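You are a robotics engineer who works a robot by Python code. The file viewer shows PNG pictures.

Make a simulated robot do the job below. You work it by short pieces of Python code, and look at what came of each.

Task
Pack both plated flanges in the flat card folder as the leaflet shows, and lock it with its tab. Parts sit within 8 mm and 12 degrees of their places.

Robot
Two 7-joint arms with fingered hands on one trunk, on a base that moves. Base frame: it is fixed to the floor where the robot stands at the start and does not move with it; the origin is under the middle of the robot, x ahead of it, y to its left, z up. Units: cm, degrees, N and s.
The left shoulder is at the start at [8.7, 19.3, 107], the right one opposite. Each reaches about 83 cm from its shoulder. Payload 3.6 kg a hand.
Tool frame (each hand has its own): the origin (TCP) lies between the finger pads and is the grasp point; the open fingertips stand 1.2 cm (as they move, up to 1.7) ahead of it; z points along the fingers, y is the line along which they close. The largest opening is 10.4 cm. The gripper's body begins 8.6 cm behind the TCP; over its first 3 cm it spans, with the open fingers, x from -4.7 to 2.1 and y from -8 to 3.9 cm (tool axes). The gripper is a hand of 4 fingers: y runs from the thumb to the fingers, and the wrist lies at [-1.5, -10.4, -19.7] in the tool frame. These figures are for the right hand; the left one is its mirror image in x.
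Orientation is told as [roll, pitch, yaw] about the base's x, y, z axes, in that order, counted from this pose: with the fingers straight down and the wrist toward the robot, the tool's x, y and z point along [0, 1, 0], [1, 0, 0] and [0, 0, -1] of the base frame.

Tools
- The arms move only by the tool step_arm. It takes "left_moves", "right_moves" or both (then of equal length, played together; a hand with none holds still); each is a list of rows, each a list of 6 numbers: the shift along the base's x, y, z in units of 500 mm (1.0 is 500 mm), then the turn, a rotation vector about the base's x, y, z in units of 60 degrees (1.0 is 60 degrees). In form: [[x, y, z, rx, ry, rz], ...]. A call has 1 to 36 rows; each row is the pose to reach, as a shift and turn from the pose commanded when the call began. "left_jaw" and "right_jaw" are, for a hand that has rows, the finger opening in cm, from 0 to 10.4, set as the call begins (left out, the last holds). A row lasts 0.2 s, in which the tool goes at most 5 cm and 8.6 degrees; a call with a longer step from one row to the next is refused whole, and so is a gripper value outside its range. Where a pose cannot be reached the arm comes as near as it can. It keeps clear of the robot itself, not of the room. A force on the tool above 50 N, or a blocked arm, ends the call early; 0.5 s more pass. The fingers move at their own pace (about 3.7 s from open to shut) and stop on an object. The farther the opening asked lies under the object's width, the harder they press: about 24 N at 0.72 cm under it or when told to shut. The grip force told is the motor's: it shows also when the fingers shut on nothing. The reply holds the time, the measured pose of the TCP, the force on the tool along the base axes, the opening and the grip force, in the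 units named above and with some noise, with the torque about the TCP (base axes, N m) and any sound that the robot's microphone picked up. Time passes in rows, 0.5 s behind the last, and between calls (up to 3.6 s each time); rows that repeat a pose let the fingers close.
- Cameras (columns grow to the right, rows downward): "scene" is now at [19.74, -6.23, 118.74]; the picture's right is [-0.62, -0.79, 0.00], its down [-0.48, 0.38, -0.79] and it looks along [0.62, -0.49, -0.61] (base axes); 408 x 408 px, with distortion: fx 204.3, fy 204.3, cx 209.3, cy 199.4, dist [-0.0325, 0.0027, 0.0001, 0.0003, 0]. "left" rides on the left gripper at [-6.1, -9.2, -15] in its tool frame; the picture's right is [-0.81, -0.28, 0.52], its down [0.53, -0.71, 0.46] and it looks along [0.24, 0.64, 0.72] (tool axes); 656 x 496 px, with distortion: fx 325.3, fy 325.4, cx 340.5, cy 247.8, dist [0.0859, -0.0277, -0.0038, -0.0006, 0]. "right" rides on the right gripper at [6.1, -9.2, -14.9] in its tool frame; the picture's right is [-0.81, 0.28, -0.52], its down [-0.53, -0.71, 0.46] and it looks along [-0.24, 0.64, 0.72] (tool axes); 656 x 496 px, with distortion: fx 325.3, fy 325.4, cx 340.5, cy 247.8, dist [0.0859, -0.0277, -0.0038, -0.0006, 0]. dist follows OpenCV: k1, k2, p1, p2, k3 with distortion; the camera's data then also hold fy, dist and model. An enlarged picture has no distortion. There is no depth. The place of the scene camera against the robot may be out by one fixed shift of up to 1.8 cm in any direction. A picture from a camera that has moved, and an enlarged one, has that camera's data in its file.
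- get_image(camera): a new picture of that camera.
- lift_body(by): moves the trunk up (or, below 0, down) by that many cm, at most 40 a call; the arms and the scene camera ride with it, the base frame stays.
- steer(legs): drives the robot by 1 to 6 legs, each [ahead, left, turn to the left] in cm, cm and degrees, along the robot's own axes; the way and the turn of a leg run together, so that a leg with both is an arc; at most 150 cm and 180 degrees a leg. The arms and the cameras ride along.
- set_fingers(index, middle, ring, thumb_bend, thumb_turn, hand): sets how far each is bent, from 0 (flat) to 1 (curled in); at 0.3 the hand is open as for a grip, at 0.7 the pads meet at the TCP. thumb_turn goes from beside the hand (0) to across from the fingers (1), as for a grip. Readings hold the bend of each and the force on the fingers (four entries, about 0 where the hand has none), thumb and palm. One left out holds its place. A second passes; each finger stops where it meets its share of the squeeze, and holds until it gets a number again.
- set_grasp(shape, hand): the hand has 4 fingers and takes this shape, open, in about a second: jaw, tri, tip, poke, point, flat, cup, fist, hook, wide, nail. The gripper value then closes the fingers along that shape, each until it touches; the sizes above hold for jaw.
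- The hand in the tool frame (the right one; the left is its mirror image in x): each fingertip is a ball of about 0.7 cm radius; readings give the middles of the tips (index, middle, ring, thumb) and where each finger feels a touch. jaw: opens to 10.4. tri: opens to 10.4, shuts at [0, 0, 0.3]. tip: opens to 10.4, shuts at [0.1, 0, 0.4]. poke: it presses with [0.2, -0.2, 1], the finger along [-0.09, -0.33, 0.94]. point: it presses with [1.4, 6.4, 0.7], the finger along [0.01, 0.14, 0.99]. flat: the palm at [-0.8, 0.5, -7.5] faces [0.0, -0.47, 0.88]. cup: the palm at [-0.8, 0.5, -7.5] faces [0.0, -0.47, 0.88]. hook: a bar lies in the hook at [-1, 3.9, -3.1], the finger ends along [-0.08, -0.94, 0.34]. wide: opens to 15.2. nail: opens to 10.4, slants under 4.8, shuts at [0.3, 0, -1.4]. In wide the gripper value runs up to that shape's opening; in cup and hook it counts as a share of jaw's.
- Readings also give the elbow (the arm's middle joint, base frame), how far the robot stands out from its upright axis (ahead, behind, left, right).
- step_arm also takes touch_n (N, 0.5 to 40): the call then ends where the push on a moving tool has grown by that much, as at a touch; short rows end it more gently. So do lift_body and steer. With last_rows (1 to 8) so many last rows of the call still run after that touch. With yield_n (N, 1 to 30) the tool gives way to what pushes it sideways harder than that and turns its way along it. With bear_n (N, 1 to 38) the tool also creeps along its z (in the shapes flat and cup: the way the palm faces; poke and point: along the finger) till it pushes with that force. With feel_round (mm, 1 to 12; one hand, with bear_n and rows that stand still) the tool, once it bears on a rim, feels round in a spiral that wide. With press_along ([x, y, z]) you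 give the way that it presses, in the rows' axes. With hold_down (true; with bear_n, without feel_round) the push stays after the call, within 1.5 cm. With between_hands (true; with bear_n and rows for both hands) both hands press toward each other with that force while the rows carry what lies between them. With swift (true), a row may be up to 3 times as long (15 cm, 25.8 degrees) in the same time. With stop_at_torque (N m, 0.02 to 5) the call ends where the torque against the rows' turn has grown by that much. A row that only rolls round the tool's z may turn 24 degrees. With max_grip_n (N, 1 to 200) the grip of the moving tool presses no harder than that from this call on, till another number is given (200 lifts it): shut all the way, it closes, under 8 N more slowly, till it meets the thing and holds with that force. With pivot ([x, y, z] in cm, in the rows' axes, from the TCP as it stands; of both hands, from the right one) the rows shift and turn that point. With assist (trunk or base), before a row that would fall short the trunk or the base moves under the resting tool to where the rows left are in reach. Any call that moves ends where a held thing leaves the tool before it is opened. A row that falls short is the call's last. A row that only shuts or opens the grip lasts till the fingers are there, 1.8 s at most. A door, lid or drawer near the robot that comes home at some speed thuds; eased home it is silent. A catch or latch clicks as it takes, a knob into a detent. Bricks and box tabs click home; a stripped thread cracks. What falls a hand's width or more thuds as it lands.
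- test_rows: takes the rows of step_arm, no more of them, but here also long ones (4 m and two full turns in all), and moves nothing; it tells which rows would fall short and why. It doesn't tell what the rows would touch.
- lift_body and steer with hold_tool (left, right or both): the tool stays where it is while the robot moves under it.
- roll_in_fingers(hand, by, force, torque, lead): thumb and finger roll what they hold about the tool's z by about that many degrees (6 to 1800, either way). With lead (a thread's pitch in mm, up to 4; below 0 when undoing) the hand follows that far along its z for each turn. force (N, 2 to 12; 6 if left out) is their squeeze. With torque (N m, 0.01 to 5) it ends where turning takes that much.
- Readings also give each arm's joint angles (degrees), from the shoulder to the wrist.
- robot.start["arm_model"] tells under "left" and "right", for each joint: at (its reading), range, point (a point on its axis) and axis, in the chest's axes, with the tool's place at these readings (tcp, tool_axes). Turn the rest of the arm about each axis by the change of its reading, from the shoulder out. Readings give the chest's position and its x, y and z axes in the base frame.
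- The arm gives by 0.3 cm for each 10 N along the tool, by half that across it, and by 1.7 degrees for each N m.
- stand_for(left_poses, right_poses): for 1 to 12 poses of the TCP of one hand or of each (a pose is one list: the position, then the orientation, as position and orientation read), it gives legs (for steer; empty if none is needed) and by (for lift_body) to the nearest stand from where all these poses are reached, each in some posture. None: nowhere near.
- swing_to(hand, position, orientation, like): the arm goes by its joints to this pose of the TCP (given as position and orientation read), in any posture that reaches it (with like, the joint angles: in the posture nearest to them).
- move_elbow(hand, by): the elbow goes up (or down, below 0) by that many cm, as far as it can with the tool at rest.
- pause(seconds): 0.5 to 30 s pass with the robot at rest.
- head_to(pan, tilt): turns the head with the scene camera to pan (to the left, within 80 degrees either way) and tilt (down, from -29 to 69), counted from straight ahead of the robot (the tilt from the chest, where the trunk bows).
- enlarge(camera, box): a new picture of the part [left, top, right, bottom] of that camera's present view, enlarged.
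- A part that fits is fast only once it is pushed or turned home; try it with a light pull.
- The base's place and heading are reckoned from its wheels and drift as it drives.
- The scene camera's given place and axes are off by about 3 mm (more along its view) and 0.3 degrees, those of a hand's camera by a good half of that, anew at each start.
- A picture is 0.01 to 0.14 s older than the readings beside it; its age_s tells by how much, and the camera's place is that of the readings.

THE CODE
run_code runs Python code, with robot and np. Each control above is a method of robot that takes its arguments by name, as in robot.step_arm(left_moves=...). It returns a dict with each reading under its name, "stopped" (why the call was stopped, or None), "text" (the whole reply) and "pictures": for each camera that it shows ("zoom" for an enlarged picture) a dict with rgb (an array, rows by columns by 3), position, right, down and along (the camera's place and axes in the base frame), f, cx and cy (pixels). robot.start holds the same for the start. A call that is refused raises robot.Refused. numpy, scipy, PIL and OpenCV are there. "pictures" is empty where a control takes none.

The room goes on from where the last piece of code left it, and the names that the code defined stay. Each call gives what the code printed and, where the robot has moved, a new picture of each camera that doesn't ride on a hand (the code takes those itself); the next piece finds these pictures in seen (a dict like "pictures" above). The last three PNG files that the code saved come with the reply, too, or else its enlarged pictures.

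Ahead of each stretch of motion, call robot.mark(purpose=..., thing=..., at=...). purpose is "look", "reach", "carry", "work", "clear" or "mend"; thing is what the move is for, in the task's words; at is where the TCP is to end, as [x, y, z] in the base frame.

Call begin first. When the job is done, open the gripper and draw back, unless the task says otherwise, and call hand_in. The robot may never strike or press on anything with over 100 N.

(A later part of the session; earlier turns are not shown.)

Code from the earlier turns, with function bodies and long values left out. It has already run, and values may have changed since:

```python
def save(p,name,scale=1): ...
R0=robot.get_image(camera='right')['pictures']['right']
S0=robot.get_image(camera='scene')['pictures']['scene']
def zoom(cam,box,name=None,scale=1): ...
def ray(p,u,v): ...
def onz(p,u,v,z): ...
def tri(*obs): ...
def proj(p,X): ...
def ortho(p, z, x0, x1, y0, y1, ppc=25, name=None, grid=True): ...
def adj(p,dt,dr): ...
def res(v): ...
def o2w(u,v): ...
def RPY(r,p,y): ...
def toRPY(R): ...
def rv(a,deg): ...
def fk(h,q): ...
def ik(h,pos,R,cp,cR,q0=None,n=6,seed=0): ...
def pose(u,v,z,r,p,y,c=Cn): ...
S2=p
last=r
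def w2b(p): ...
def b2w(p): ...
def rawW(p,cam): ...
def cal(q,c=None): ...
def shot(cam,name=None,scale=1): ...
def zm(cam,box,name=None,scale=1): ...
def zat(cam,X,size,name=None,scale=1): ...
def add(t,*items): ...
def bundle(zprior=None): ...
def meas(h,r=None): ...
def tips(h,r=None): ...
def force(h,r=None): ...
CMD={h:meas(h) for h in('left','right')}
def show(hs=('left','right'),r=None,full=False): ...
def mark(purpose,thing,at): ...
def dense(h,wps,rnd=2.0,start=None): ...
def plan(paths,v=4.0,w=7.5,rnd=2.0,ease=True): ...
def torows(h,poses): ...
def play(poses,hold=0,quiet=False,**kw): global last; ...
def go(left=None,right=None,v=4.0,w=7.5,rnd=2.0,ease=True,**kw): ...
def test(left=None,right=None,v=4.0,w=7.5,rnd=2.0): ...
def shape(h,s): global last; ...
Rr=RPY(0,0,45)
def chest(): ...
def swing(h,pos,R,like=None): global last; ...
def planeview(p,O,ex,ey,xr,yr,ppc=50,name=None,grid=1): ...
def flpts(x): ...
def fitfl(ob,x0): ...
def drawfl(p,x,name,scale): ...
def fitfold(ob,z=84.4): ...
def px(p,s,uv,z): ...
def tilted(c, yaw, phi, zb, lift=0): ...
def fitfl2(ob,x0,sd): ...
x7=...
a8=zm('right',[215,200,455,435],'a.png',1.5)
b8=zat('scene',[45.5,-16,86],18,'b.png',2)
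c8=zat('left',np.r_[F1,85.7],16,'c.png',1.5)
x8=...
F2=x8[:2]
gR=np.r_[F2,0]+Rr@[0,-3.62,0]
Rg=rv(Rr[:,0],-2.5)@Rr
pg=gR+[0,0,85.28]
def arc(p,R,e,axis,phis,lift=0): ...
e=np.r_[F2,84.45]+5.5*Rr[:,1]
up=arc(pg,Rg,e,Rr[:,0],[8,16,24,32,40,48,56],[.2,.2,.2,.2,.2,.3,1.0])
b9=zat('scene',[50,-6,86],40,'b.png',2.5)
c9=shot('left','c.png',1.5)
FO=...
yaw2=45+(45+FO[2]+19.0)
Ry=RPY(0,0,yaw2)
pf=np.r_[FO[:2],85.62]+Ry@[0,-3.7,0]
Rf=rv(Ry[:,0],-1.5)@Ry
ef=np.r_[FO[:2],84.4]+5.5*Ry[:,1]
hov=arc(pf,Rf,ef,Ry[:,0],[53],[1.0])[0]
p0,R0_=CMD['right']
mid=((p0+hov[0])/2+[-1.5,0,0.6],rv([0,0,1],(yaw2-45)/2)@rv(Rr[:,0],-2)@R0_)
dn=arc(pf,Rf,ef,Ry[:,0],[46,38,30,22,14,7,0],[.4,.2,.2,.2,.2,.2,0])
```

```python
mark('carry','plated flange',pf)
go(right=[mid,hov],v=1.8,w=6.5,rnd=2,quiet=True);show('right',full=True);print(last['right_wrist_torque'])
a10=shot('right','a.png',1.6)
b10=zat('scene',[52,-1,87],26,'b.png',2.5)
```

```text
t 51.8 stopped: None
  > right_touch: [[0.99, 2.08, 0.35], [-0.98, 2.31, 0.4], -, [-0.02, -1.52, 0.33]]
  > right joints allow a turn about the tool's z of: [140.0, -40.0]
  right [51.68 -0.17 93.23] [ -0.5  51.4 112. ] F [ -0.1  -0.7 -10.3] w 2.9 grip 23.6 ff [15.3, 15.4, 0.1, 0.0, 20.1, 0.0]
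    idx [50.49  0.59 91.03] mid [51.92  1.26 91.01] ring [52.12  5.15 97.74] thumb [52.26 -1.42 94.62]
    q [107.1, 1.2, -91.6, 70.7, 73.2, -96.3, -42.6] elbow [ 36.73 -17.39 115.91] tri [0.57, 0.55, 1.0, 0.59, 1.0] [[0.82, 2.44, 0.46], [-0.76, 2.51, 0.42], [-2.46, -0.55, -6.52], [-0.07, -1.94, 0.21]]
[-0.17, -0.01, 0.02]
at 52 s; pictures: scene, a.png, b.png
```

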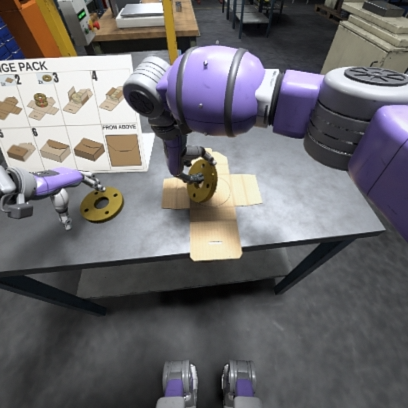

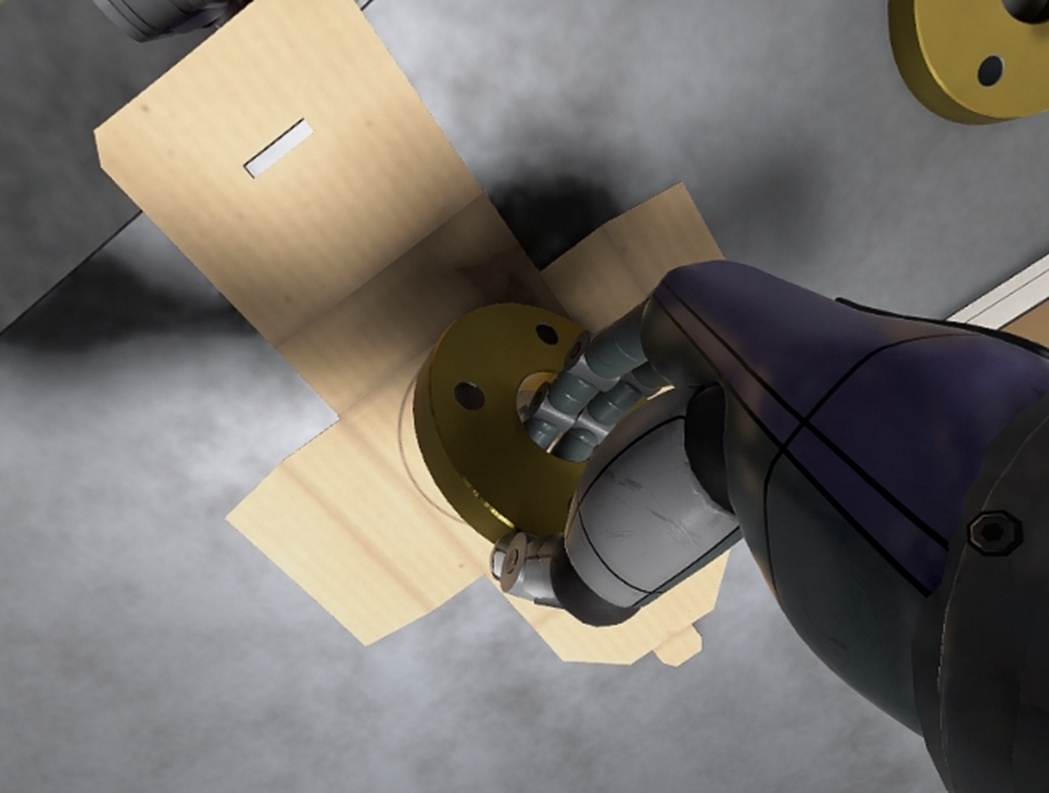

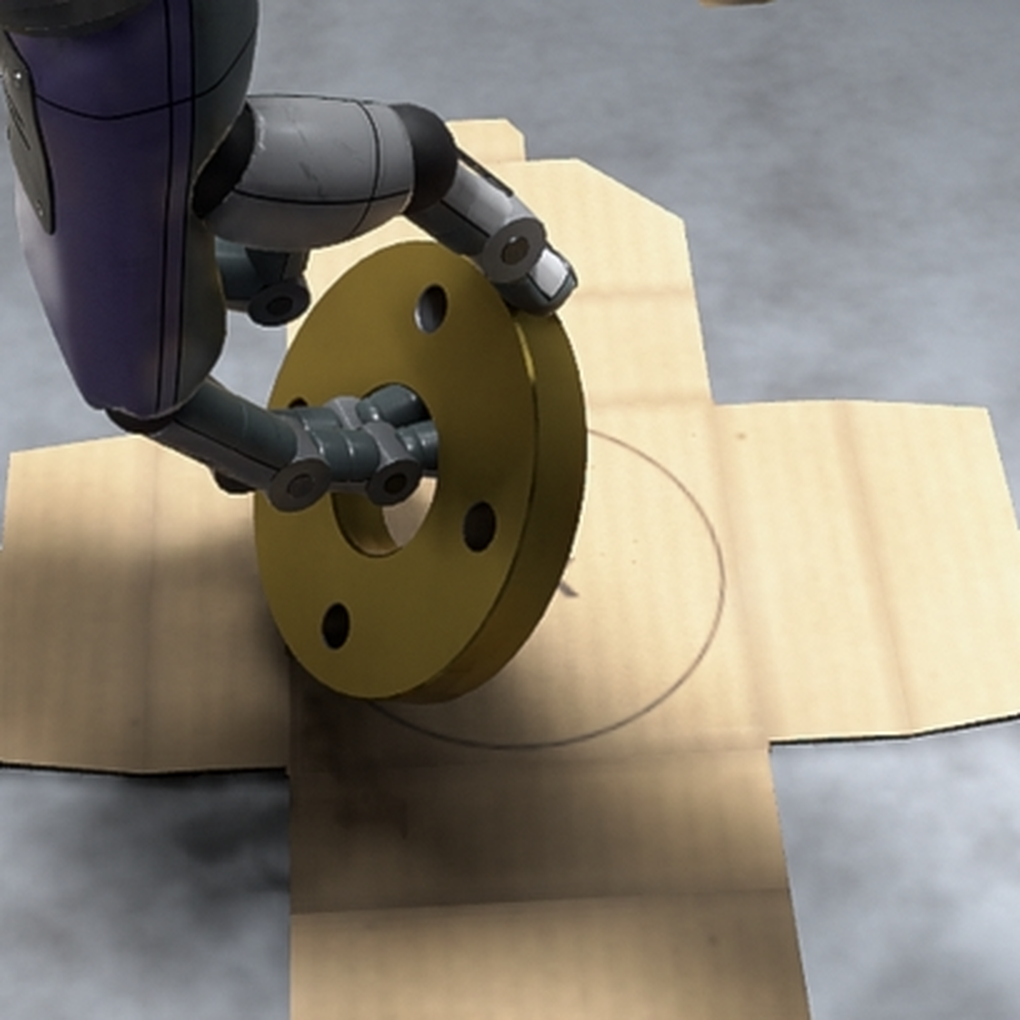

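```python
FOr=fitfold([(m,px(a10,1.6,uv,84.4)) for m,uv in [((-5.75,-6.02),(338,418)),((-5.75,6.02),(540,270)),((-5.15,13.55),(682,182)),((-5.15,-13.55),(226,518)),((5.15,-13.55),(365,645)),((13.5,-5.97),(562,660)),((-20.02,-5.13),(95,132)),((-19,-5.97),(101,167))]])
ax=Ry[:,0]*53
x10=fitfl([(a10,1.6,1,(546,334)),(a10,1.6,2,(469,395)),(b10,2.5,1,(336,626)),(b10,2.5,2,(479,526)),(b10,2.5,3,(432,309))],[50.5,2,90.5,ax[0],ax[1],48])
H_,R_=flpts(x10);n_=R_[:,2];dn_=np.array([0,0,-1.]);dn_=dn_-n_*(dn_@n_);dn_/=np.linalg.norm(dn_)
low=x10[:3]-1.6*n_+5.5*dn_;hd=dn_[:2]/np.linalg.norm(dn_[:2]);print('low edge',low,'planned',ef,'centre after lowering',low[:2]-5.5*hd,np.degrees(np.arccos(n_[2])))
pR,RR=meas('right');print('in tool',RR.T@(x10[:3]-pR),RR.T@n_)
print('F1 hole',px(a10,1.6,(990,71),85.7),px(c8,1.5,(670,365),85.7),px(c8,1.5,(525,203),85.7))
```

```text
folder [51.918, -1.26, 3.211, 0.988] res 0.18
fit [ 50.36   1.99  90.43 -51.67 -22.04  48.73] rms 0.9
low edge [49.68  3.59 84.97] planned [49.9   4.01 84.4 ] centre after lowering [51.84 -1.47] 56.17549453887677
in tool [ 0.4   3.75 -0.22] [ 0.01  0.08 -1.  ]
F1 hole [49.45 24.58 85.7 ] [44.03 25.52 85.7 ] [49.66 24.76 85.7 ]
at 52 s; pictures: none, as the robot has not moved
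```

```python
sh=np.array([0.18,0.28,84.4-low[2]]);axis=np.cross(n_,[0,0,1.]);axis/=np.linalg.norm(axis)
dn=arc(pR+sh,RR,low+sh,axis,[7,15,23,31,39,47,53,56],[.5,.2,.15,.15,.15,.15,.12,0.0])
print(dn[-1][0],toRPY(dn[-1][1]))
mark('carry','plated flange',dn[-1][0])
go(right=dn,v=1.1,w=6,rnd=0.4,hold=1,quiet=True);show('right',full=True);print(last['right_wrist_torque'])
a11=shot('right','a.png',1.6)
b11=zat('scene',[52,-1,85],20,'b.png',2.5)
```

```text
[53.81 -4.47 85.5 ] [  0.41  -4.59 112.41]
t 54.9 stopped: None
  > right_touch: [[0.97, 1.91, 0.44], [-0.98, 2.12, 0.34], -, [0.12, -1.9, 0.47]]
  > right joints allow a turn about the tool's z of: [240.0, -20.0]
  right [53.86 -4.47 85.63] [  0.7  -4.2 112.4] F [-0.1  0.4 -3. ] w 2.84 grip 23.6 ff [14.1, 13.3, 0.0, 0.0, 29.8, 0.0]
    idx [52.18 -2.74 85.36] mid [53.68 -1.82 85.36] ring [56.6  -4.45 92.06] thumb [54.64 -6.49 85.15]
    q [89.2, 18.2, -68.1, 51.7, 104.4, -81.7, -87.3] elbow [ 33.98 -26.78 108.43] tri [0.58, 0.57, 1.0, 0.59, 1.0] [[0.89, 2.22, 0.44], [-0.85, 2.49, 0.44], [-2.46, -0.55, -6.52], [0.04, -2.19, 0.32]]
[-0.41, 0.07, 0.01]
at 55 s; pictures: scene, a.png, b.png
```

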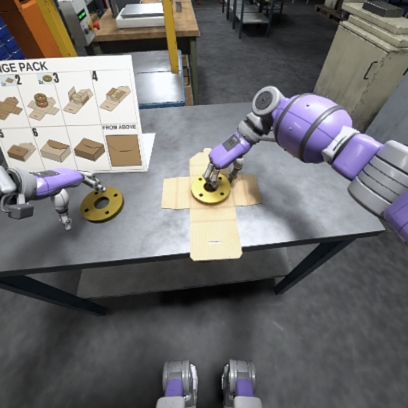

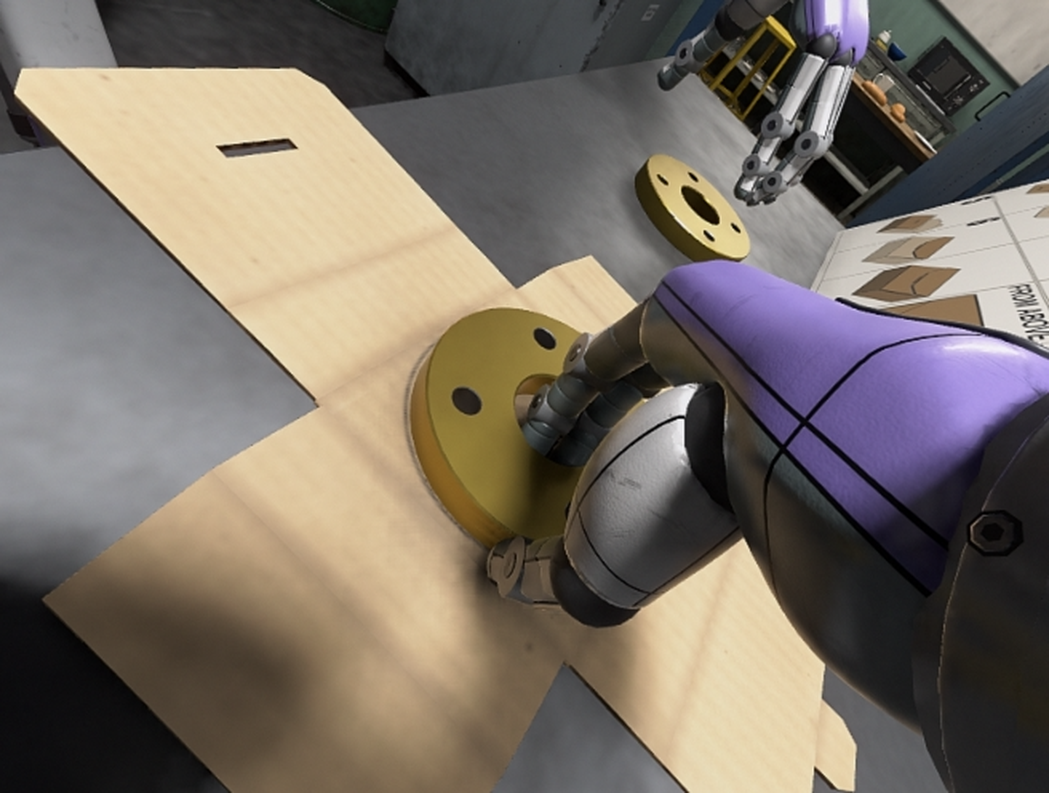

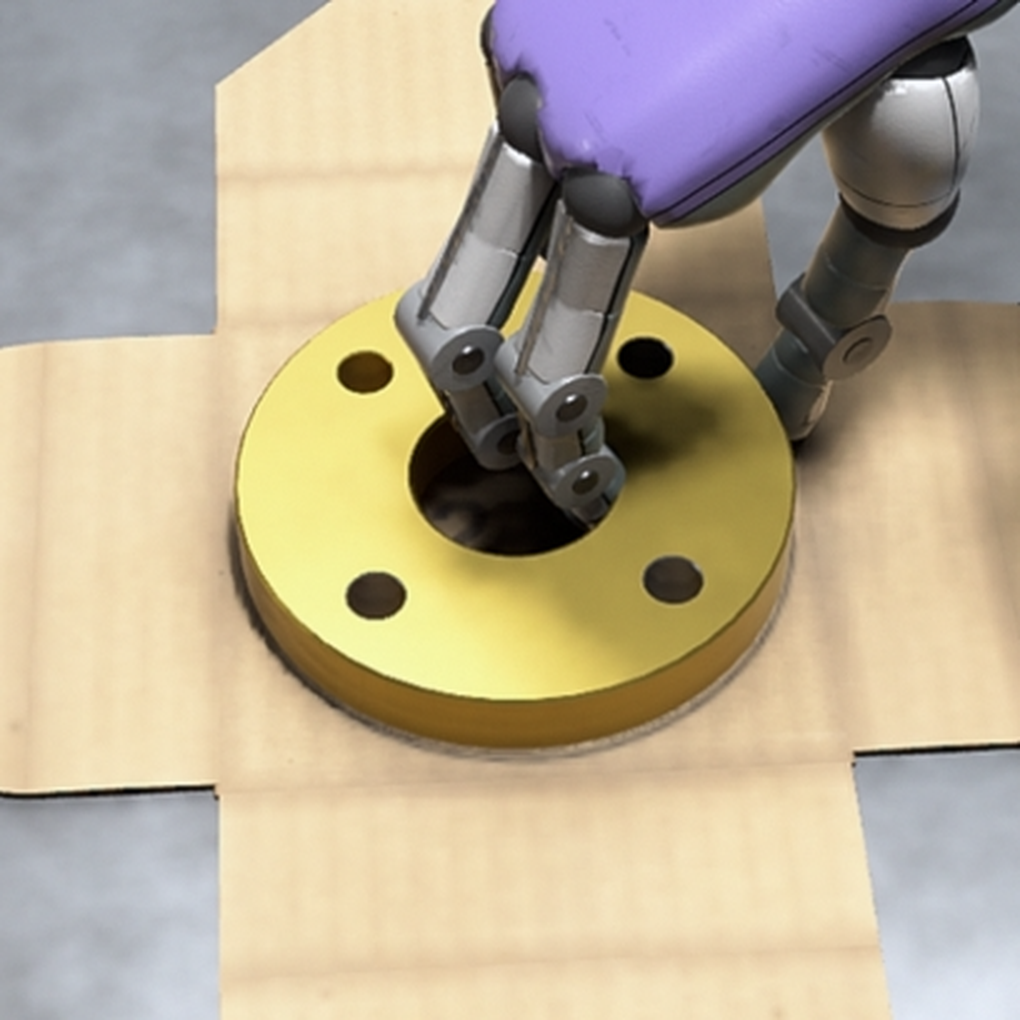

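```python
X,e_=tri((S0,362/2.5,198/2.5),(S2,720/2.2,97/2.2),(R0,391,37));print('leaflet top right',b2w(X),e_)
F1=np.array([47.15,27.98]);Rl=RPY(0,0,-20);gL=np.r_[F1,0]+Rl@[0,-3.65,0];Rgl=rv(Rl[:,0],-1.5)@Rl
pR0,RR0=CMD['right']
mark('clear','plated flange',[52,-14,92])
go(right=[(pR0,)],right_jaw=5.0,hold=2,quiet=True);show('right')
shape('left','tri')
mark('reach','second plated flange',gL+[0,0,85.3])
go(right=[(pR0+[0,0,3.5],),([52,-17,91],[0,0,93])],left=[(gL+[0,0,87.6],Rgl)],left_jaw=5.6,v=2.2,rnd=1.0,quiet=True);show(full=True)
a12=zm('left',[215,200,455,435],'a.png',1.5)
b12=zat('scene',[52,-1,85],32,'b.png',2.5)
c12=zat('scene',np.r_[F1,86],18,'c.png',2)
```

```text
leaflet top right [ 74.93  18.92 110.84] [0.06, 0.51, 0.56]
t 57.2 stopped: None
  > left_mean force: [-0.14, -0.07, -0.21]
  > right_mean force: [-0.3, 0.51, -0.19]
  > right_touch: [-, -, -, [0.39, -4.03, 1.09]]
  > right joints allow a turn about the tool's z of: [240.0, -20.0]
  right [54.01 -4.57 85.67] [  0.6  -4.  112.4] F [ 0.7 -0.7  1.6] w 5.27 grip 0.1 ff [0.0, 0.0, 0.0, 0.1, 2.0, 0.0]
    idx [52.09 -1.9  85.5 ] mid [53.59 -1.21 85.51] ring [56.81 -4.63 91.19] thumb [55.41 -7.85 85.11]
t 60.5 stopped: None
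  > left joints allow a turn about the tool's z of: [10.0, -140.0]
  > right joints allow a turn about the tool's z of: [210.0, -120.0]
  left [43.79 29.12 87.72] [ -0.4  -1.4 -19.8] F [ 0.1  0.8 -0.2] w 5.55 grip 0.0 ff [0.1, 0.1, 0.1, 0.0, 0.0, 0.0]
    idx [46.73 27.09 87.4 ] mid [47.38 28.7  87.4 ] ring [43.87 31.83 93.31] thumb [40.42 30.33 87.28]
    q [77.4, 83.5, -77.3, 120.9, 53.0, -36.4, 32.6] elbow [ 11.55  49.85 117.47] tri [0.49, 0.49, 0.95, 0.49, 1.0] [[-0.91, 3.45, 0.41], [0.82, 3.52, 0.4], [2.54, -0.7, -5.63], [0.0, -3.59, 0.35]]
  right [ 51.93 -16.87  90.97] [ 0.  -0.1 92.9] F [ 0.6  0.2 -0.4] w 5.01 grip 0.1 ff [0.0, 0.1, 0.0, 0.0, 0.0, 0.1]
    idx [ 51.02 -13.73  90.58] mid [ 52.67 -13.59  90.6 ] ring [ 54.48 -17.49  96.58] thumb [ 52.08 -20.1   90.65]
    q [86.8, 44.4, -63.3, 80.2, 102.9, -75.8, -65.8] elbow [ 27.81 -39.85 110.41] tri [0.51, 0.5, 0.95, 0.52, 1.0] [[0.75, 3.18, 0.4], [-0.9, 3.24, 0.38], [-2.51, -0.74, -5.61], [0.02, -3.23, 0.31]]
at 60 s; pictures: scene, a.png, b.png, c.png
```

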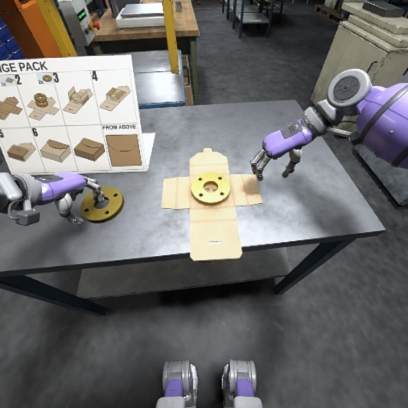

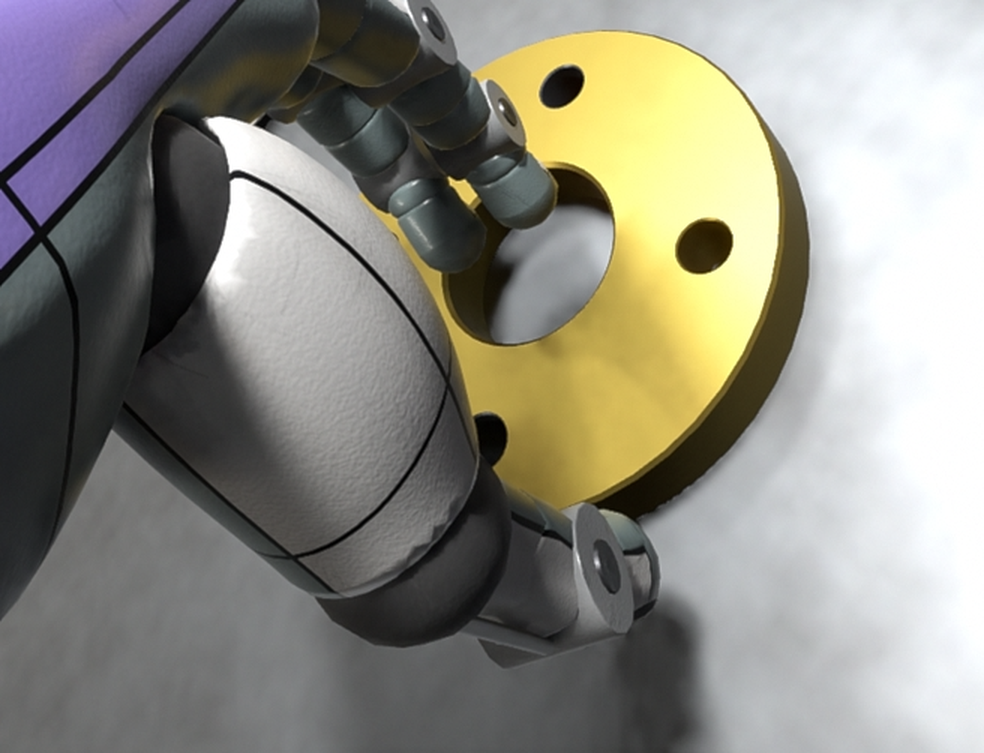

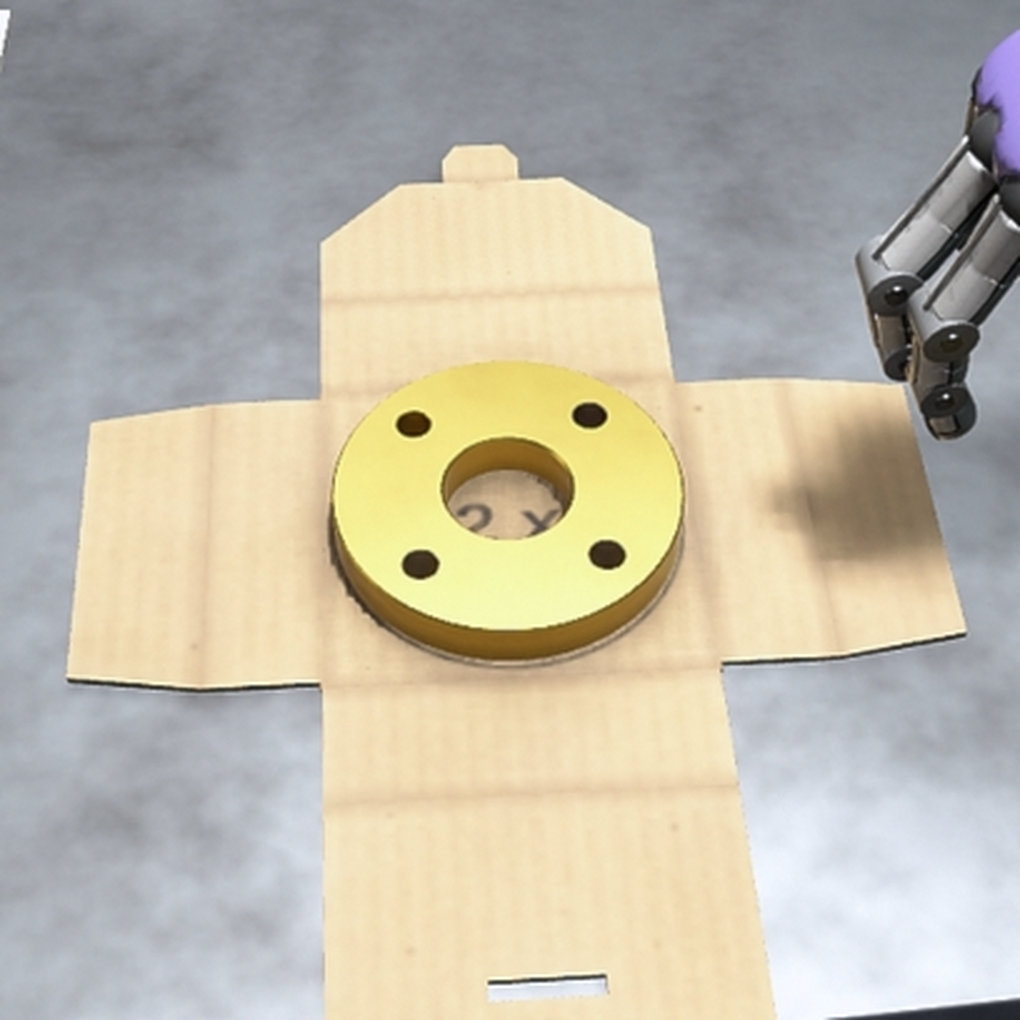

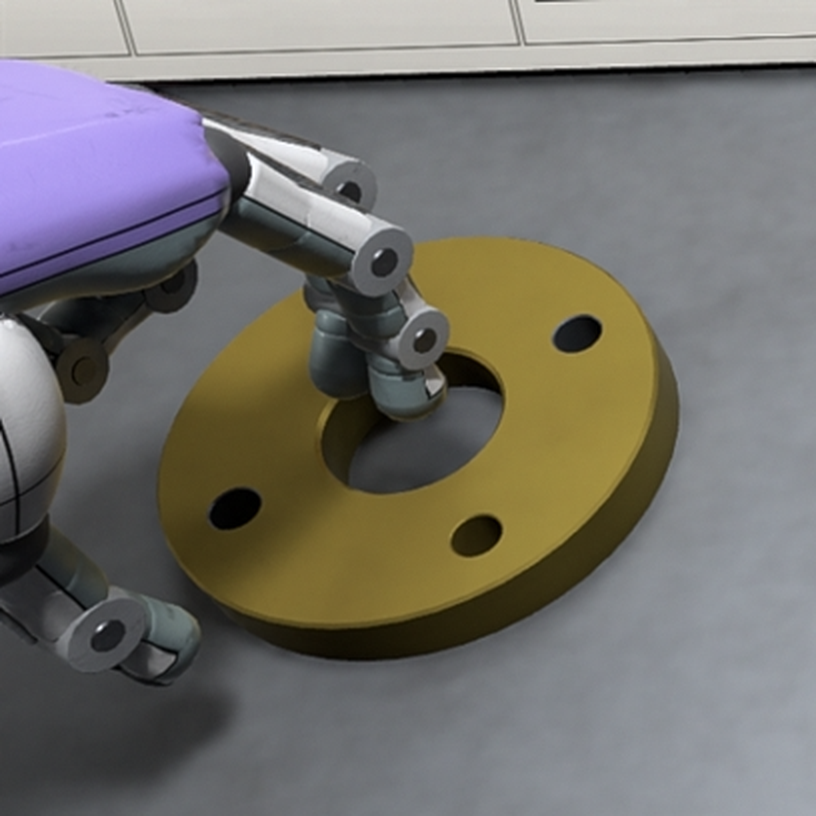

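```python
FO=fitfold([(m,px(b12,2.5,uv,84.4)) for m,uv in [((5.75,6.02),(320,401)),((5.75,-6.02),(676,382)),((-5.75,-6.02),(722,661)),((-5.75,6.02),(322,683)),((13.5,5.97),(321,244)),((13.5,-5.97),(650,228)),((16.45,3),(401,185)),((16.45,-3),(562,177)),((5.15,13.6),(90,423)),((-5.15,13.6),(68,678)),((5.15,-13.6),(905,386)),((-5.15,-13.6),(966,631))]])
Hs=np.array([px(b12,2.5,uv,86.0) for uv in [(414,423),(589,414),(607,554),(421,564)]]);C2=Hs.mean(0);print('flange in folder',C2,np.linalg.norm(Hs[0]-Hs[2]))
x12=fitfl2([(a12,1.5,3,(562,87)),(a12,1.5,2,(705,245)),(c12,2,3,(577,333)),(c12,2,2,(476,535)),(c12,2,1,(235,509))],[47.1,28,85.7,0,0,37],np.array([5,5,.03,.1,.1,20]))
print(px(a12,1.5,(705,245),85.7),px(a12,1.5,(562,87),85.7))
F1=x12[:2];gL=np.r_[F1,0]+Rl@[0,-3.7,0];pg=gL+[0,0,85.27]
mark('reach','second plated flange',pg)
go(left=[(pg,Rgl)],right=[([52,-27,90],[0,0,93])],v=2.0,quiet=True);show('left')
if force('left')[2]<4:
    go(left=[(pg,Rgl)],left_jaw=0,hold=3,quiet=True);show('left',full=True)
    a=zm('left',[215,200,455,435],'a.png',1.5)
```

```text
folder [51.972, -1.122, 3.339, 0.996] res 0.14
flange in folder [52.18 -1.04 86.  ] 8.017367382223066
fit [46.98 28.03 85.75 -0.01  0.04 37.83] rms 0.99
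[43.9  25.51 85.7 ] [49.45 24.81 85.7 ]
t 62.2 stopped: None
  > left joints allow a turn about the tool's z of: [0.0, -140.0]
  > right joints allow a turn about the tool's z of: [230.0, -100.0]
  left [43.38 29.13 85.4 ] [ -0.4  -1.4 -19.8] F [ 0.  -0.8 -0.1] w 5.55 grip 0.0 ff [0.1, 0.0, 0.0, 0.0, 0.0, 0.0]
    idx [46.32 27.1  85.08] mid [46.98 28.71 85.08] ring [43.46 31.84 90.99] thumb [40.01 30.34 84.96]
t 64.7 stopped: None
  > left_mean force: [0.26, -0.39, 0.25]
  > left_touch: [[-1.03, 2.24, 0.37], [1.07, 2.1, 0.25], -, [0.05, -1.6, 0.29]]
  > right_mean force: [0.05, -0.03, -0.1]
  > left joints allow a turn about the tool's z of: [0.0, -140.0]
  left [43.49 29.13 85.35] [ -0.4  -1.4 -19.8] F [ 0.3 -0.9 -0.1] w 3.29 grip 16.4 ff [7.9, 7.7, 0.1, 0.0, 14.9, 0.0]
    idx [45.69 27.46 85.03] mid [46.2  29.13 84.96] ring [43.61 31.77 91.6 ] thumb [41.45 29.72 84.96]
    q [74.3, 82.0, -78.5, 118.9, 47.9, -33.5, 35.5] elbow [ 11.88  49.3  116.37] tri [0.55, 0.57, 1.0, 0.6, 1.0] [[-0.83, 2.63, 0.39], [0.92, 2.54, 0.45], [2.48, -0.63, -6.28], [-0.14, -2.13, 0.34]]
at 65 s; pictures: scene, a.png
```

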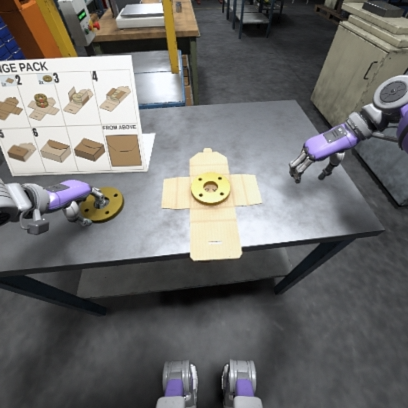

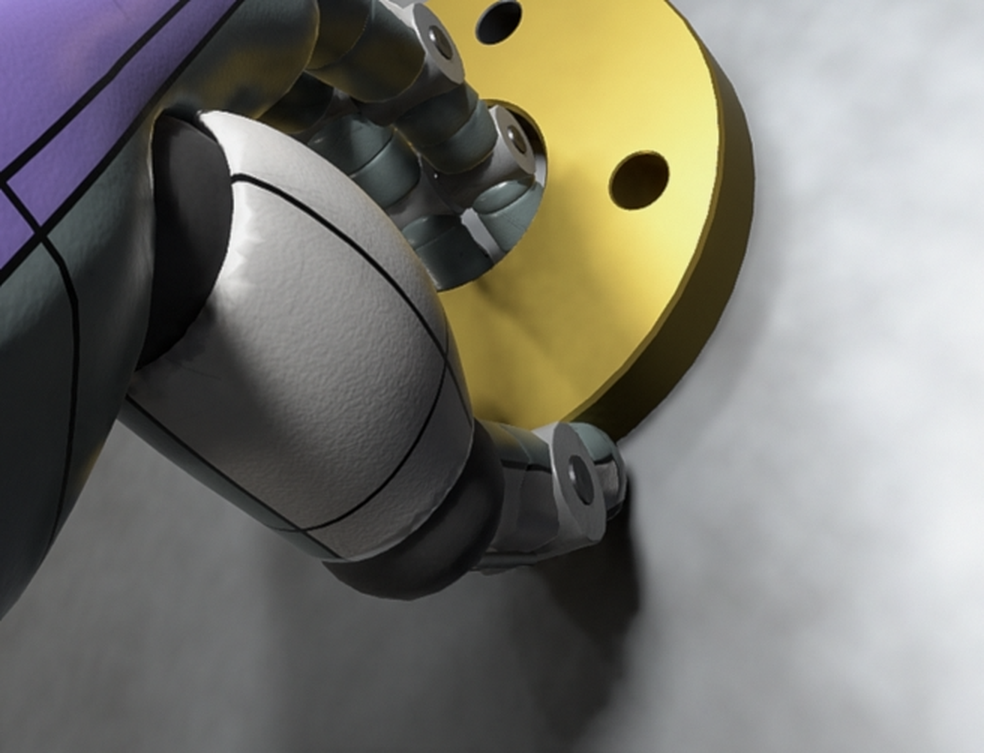

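```python
e=np.r_[F1,84.1]+5.5*Rl[:,1]
up=arc(pg,Rgl,e,Rl[:,0],[8,16,24,32,40,48,56],[.15,.15,.15,.15,.15,.2,.5])
test(left=up,v=1.2,w=6,rnd=0.5)
mark('carry','second plated flange',up[-1][0])
go(left=up,v=1.2,w=6,rnd=0.5,left_jaw=0,quiet=True);show('left',full=True);print(last['left_wrist_torque'])
a13=zm('left',[215,200,455,435],'a.png',1.5)
```

```text
12 ['every row is in reach', 'left fingertips at the last pose, as now bent (base frame): [[62.3, -14.3, 90.7], [63.5, -13.0, 90.8], [67.2, -14.6, 97.2], [61.0, -11.9, 94.6]]']
t 67.6 stopped: None
  > left_touch: [[-0.96, 2.47, 0.33], [1.11, 2.33, 0.38], -, [0.0, -1.26, 0.31]]
  > left joints allow a turn about the tool's z of: [50.0, -100.0]
  left [48.19 27.45 92.85] [ -0.   54.6 -19.9] F [ 0.9  0.6 -8.9] w 3.09 grip 24.0 ff [13.8, 13.2, 0.0, 0.0, 18.7, 0.0]
    idx [49.2  26.18 90.29] mid [49.64 27.9  90.49] ring [53.91 28.04 97.01] thumb [47.   27.73 94.22]
    q [101.7, 39.5, -81.1, 68.0, 83.0, -104.0, 8.5] elbow [ 31.54  36.44 115.05] tri [0.53, 0.54, 1.0, 0.61, 1.0] [[-0.86, 2.89, 0.36], [0.91, 2.63, 0.38], [2.5, -0.39, -6.63], [-0.15, -1.82, 0.19]]
[0.06, 0.08, -0.02]
at 68 s; pictures: scene, a.png
```

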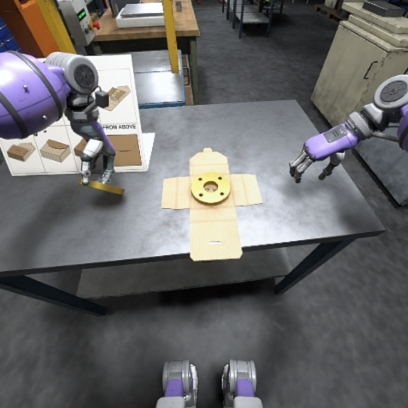

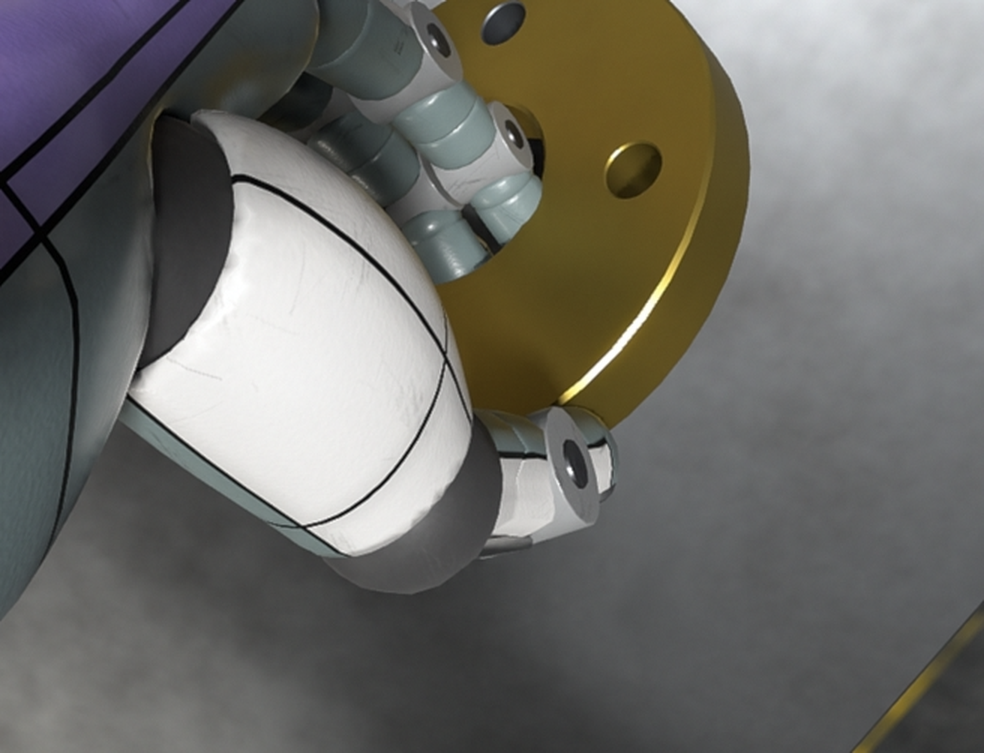

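```python
C1=np.array([52.05,-1.08]);yaw1=-20+(-45+FO[2]-37.8);Ry=RPY(0,0,yaw1)
pf=np.r_[C1,87.2]+Ry@[0,-4.0,0];Rf=rv(Ry[:,0],-1.5)@Ry;ef=np.r_[C1,86.0]+5.5*Ry[:,1]
hov=arc(pf,Rf,ef,Ry[:,0],[52],[1.2])[0]
p0,R0_=CMD['left']
wp=[(p0+[0,-1.5,1.5],),((p0+hov[0])/2+[-1.5,0,1.8],rv([0,0,1],(yaw1+20)/2)@rv(Rl[:,0],-2)@R0_),hov]
print(yaw1,hov[0]);test(left=wp+arc(pf,Rf,ef,Ry[:,0],[40,30,20,10,0],0.2),v=2.4,w=6.5,rnd=1)
mark('carry','second plated flange',pf)
go(left=wp,v=2.4,w=6.5,rnd=1.5,quiet=True);show('left',full=True);print(last['left_wrist_torque'])
a14=shot('left','a.png',1.6)
b14=zat('scene',[52,-1,88],26,'b.png',2.5)
c14=zat('right',[52,-1,88],24,'c.png',1.6)
```

```text
-99.46132168196661 [51.95 -1.67 95.42]
24 ['every row is in reach', 'left fingertips at the last pose, as now bent (base frame): [[52.9, -38.9, 87.2], [54.4, -39.8, 87.2], [57.6, -38.0, 94.1], [56.2, -35.5, 87.3]]']
t 71.1 stopped: None
  > left_touch: [[-0.96, 2.48, 0.41], [1.08, 2.31, 0.36], -, [-0.06, -1.29, 0.36]]
  > left joints allow a turn about the tool's z of: [30.0, -130.0]
  left [51.7  -1.82 95.49] [ -0.2  50.6 -99.5] F [  0.1   0.  -10.5] w 3.15 grip 24.0 ff [14.1, 13.2, 0.0, 0.0, 19.1, 0.1]
    idx [50.7  -3.11 93.07] mid [52.26 -3.37 93.1 ] ring [53.39 -7.04 99.99] thumb [51.77 -0.51 96.78]
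    q [109.4, -3.0, -90.1, 61.3, 77.4, -98.7, -35.3] elbow [ 37.14  14.67 117.67] tri [0.53, 0.55, 1.0, 0.61, 1.0] [[-0.77, 2.78, 0.43], [0.81, 2.76, 0.41], [2.5, -0.39, -6.63], [-0.15, -1.82, 0.19]]
[0.2, -0.09, 0.0]
at 71 s; pictures: scene, a.png, b.png, c.png
```

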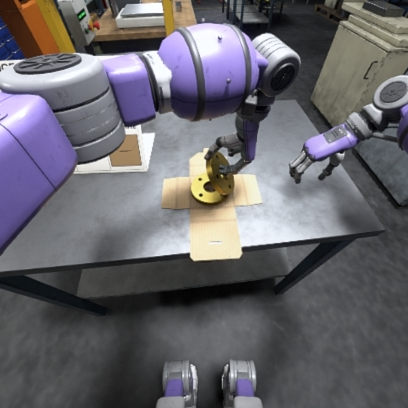

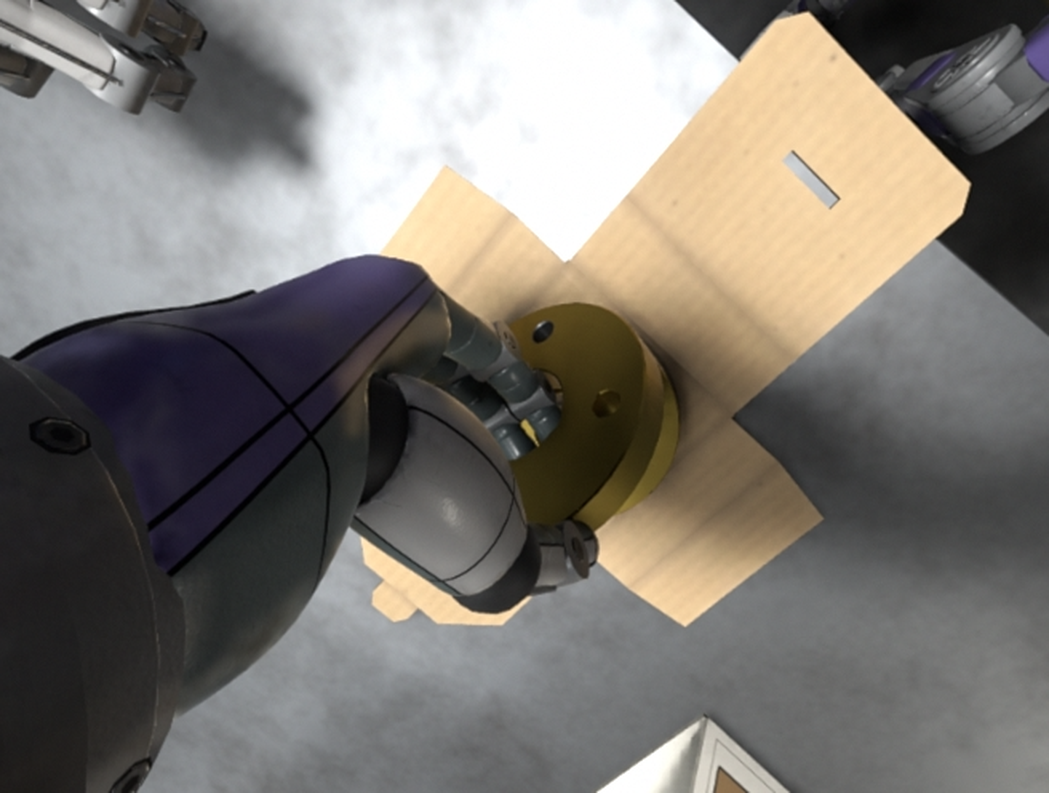

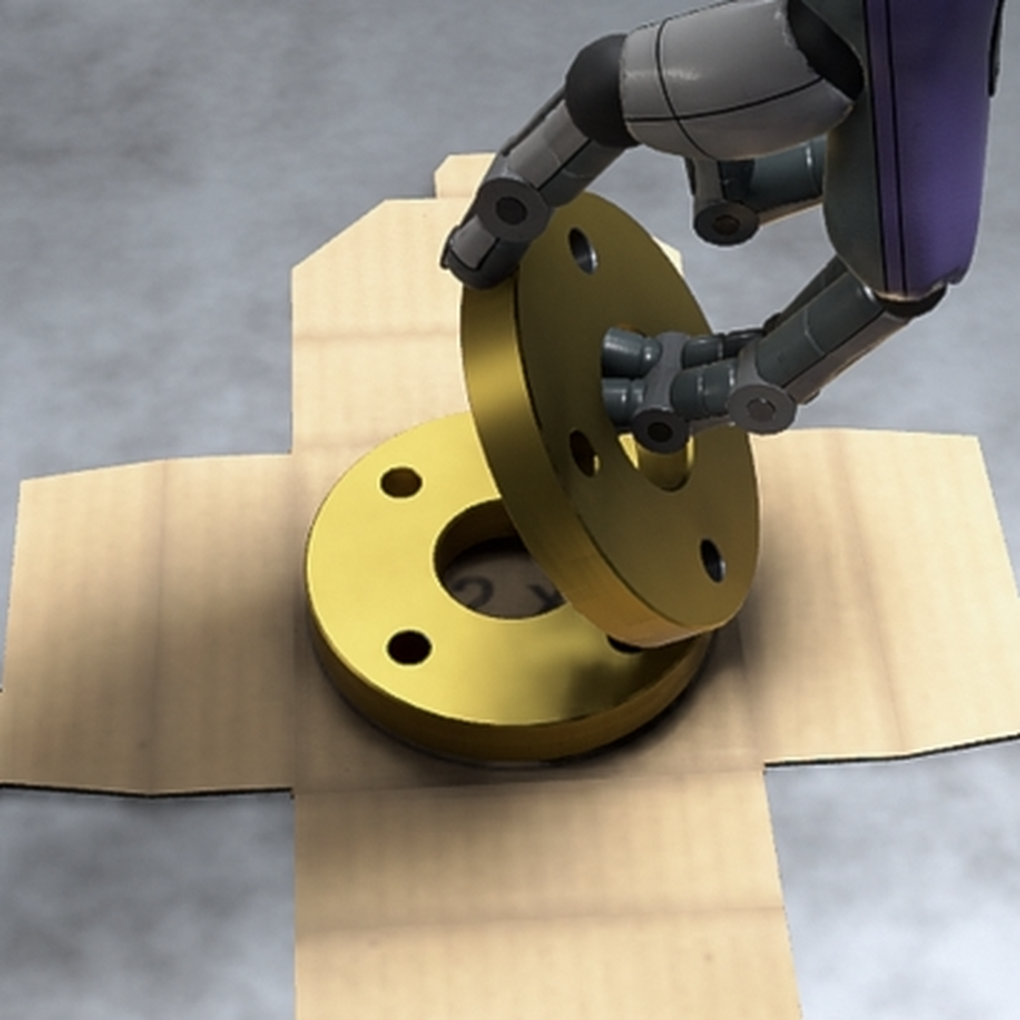

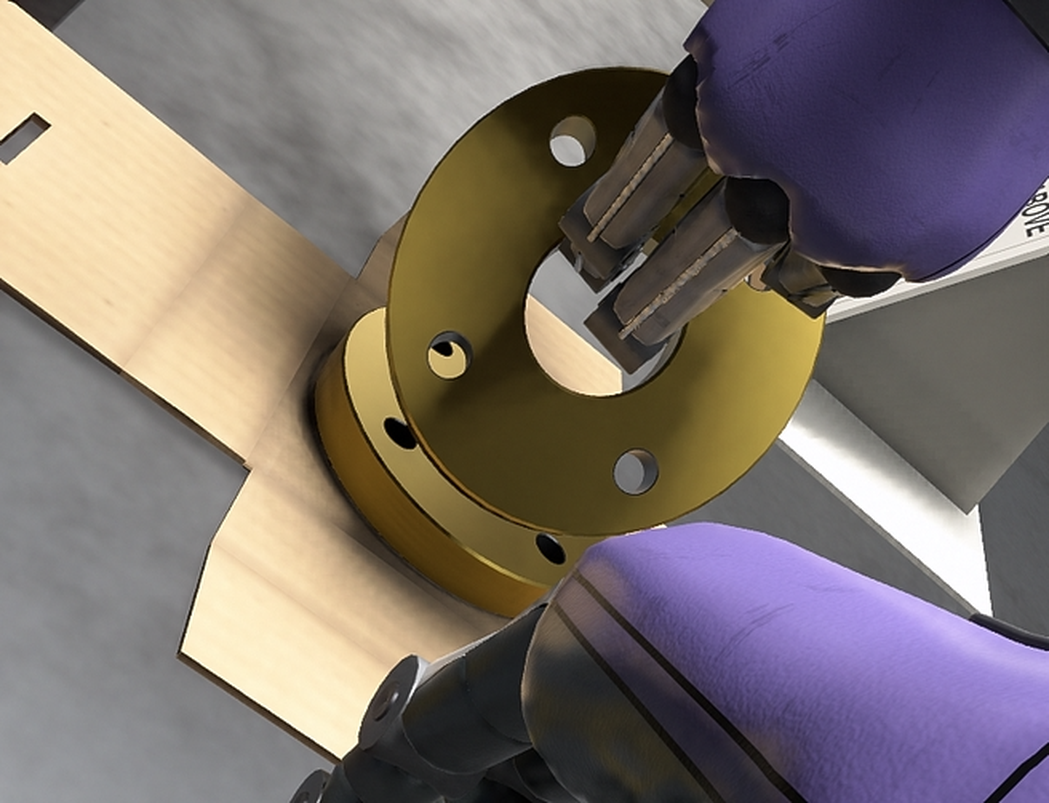

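```python
ax=Ry[:,0]*53
x14=fitfl([(a14,1.6,2,(542,332)),(a14,1.6,1,(608,402)),(b14,2.5,2,(713,560)),(b14,2.5,1,(584,452)),(b14,2.5,0,(582,250)),(c14,1.6,1,(573,141)),(c14,1.6,2,(450,355)),(c14,1.6,3,(635,471))],[51.5,-4,92.5,ax[0],ax[1],48])
H_,R_=flpts(x14);n_=R_[:,2];dn_=np.array([0,0,-1.]);dn_=dn_-n_*(dn_@n_);dn_/=np.linalg.norm(dn_)
low=x14[:3]-1.6*n_+5.5*dn_;hd=dn_[:2]/np.linalg.norm(dn_[:2]);print('low edge',low,'planned',ef,'centre after lowering',low[:2]-5.5*hd,np.degrees(np.arccos(n_[2])))
pL,RL=meas('left');print('in tool',RL.T@(x14[:3]-pL),RL.T@n_)
print(px(c14,1.6,(400,433),86),px(c14,1.6,(551,549),86),Hs[2],Hs[1])
sh=np.r_[C1+[-.1,-0.0]-(low[:2]-5.5*hd),86.0-low[2]];axis=np.cross(n_,[0,0,1.]);axis/=np.linalg.norm(axis);tl=np.degrees(np.arccos(n_[2]))
dn=arc(pL+sh,RL,low+sh,axis,np.array([7,15,23,31,39,47,53,56])/56*tl,[.8,.4,.25,.2,.2,.2,.15,0.0])
print(sh,dn[-1][0],toRPY(dn[-1][1]))
if np.abs(sh[:2]).max()<0.8 and -2<sh[2]<0:
    mark('carry','second plated flange',dn[-1][0])
    go(left=dn,v=1.1,w=6,rnd=0.4,hold=1,quiet=True);show('left',full=True);print(last['left_wrist_torque'])
    a15=shot('left','a.png',1.6)
    b15=zat('scene',[52,-1,86],20,'b.png',2.5)
    c15=zat('right',[52,-1,86],20,'c.png',1.6)
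```

```text
fit [51.51 -4.29 92.38 55.08 -5.72 49.6 ] rms 0.87
low edge [51.33 -6.09 86.94] planned [51.15 -6.51 86.  ] centre after lowering [51.89 -0.62] 55.37656553299682
in tool [0.22 3.97 0.07] [ 0.05  0.08 -1.  ]
[49.53 -4.05 86.  ] [55.21 -3.72 86.  ] [49.51 -4.03 86.  ] [55.21 -3.68 86.  ]
[ 0.06 -0.46 -0.94] [52.29  2.87 87.33] [  2.75  -4.72 -98.2 ]
t 74.0 stopped: None
  > left_touch: [[-1.09, 2.4, 0.24], [1.11, 2.17, 0.42], -, [-0.12, -1.44, 0.38]]
  > left joints allow a turn about the tool's z of: [110.0, -220.0]
  left [52.33  2.77 87.39] [  2.8  -4.7 -98.2] F [-0.3 -0.8 -9.9] w 3.19 grip 23.8 ff [14.1, 14.1, 0.0, 0.0, 22.6, 0.0]
    idx [51.08  0.2  87.19] mid [52.84  0.07 87.25] ring [54.62  3.39 94.08] thumb [52.55  4.8  87.07]
    q [84.3, 29.3, -66.3, 76.6, 98.2, -67.2, -64.6] elbow [ 31.22  31.8  107.13] tri [0.55, 0.56, 1.0, 0.59, 1.0] [[-0.89, 2.7, 0.38], [0.87, 2.58, 0.4], [2.5, -0.39, -6.63], [-0.08, -2.06, 0.15]]
[0.31, -0.17, -0.03]
at 74 s; pictures: scene, a.png, b.png, c.png
```

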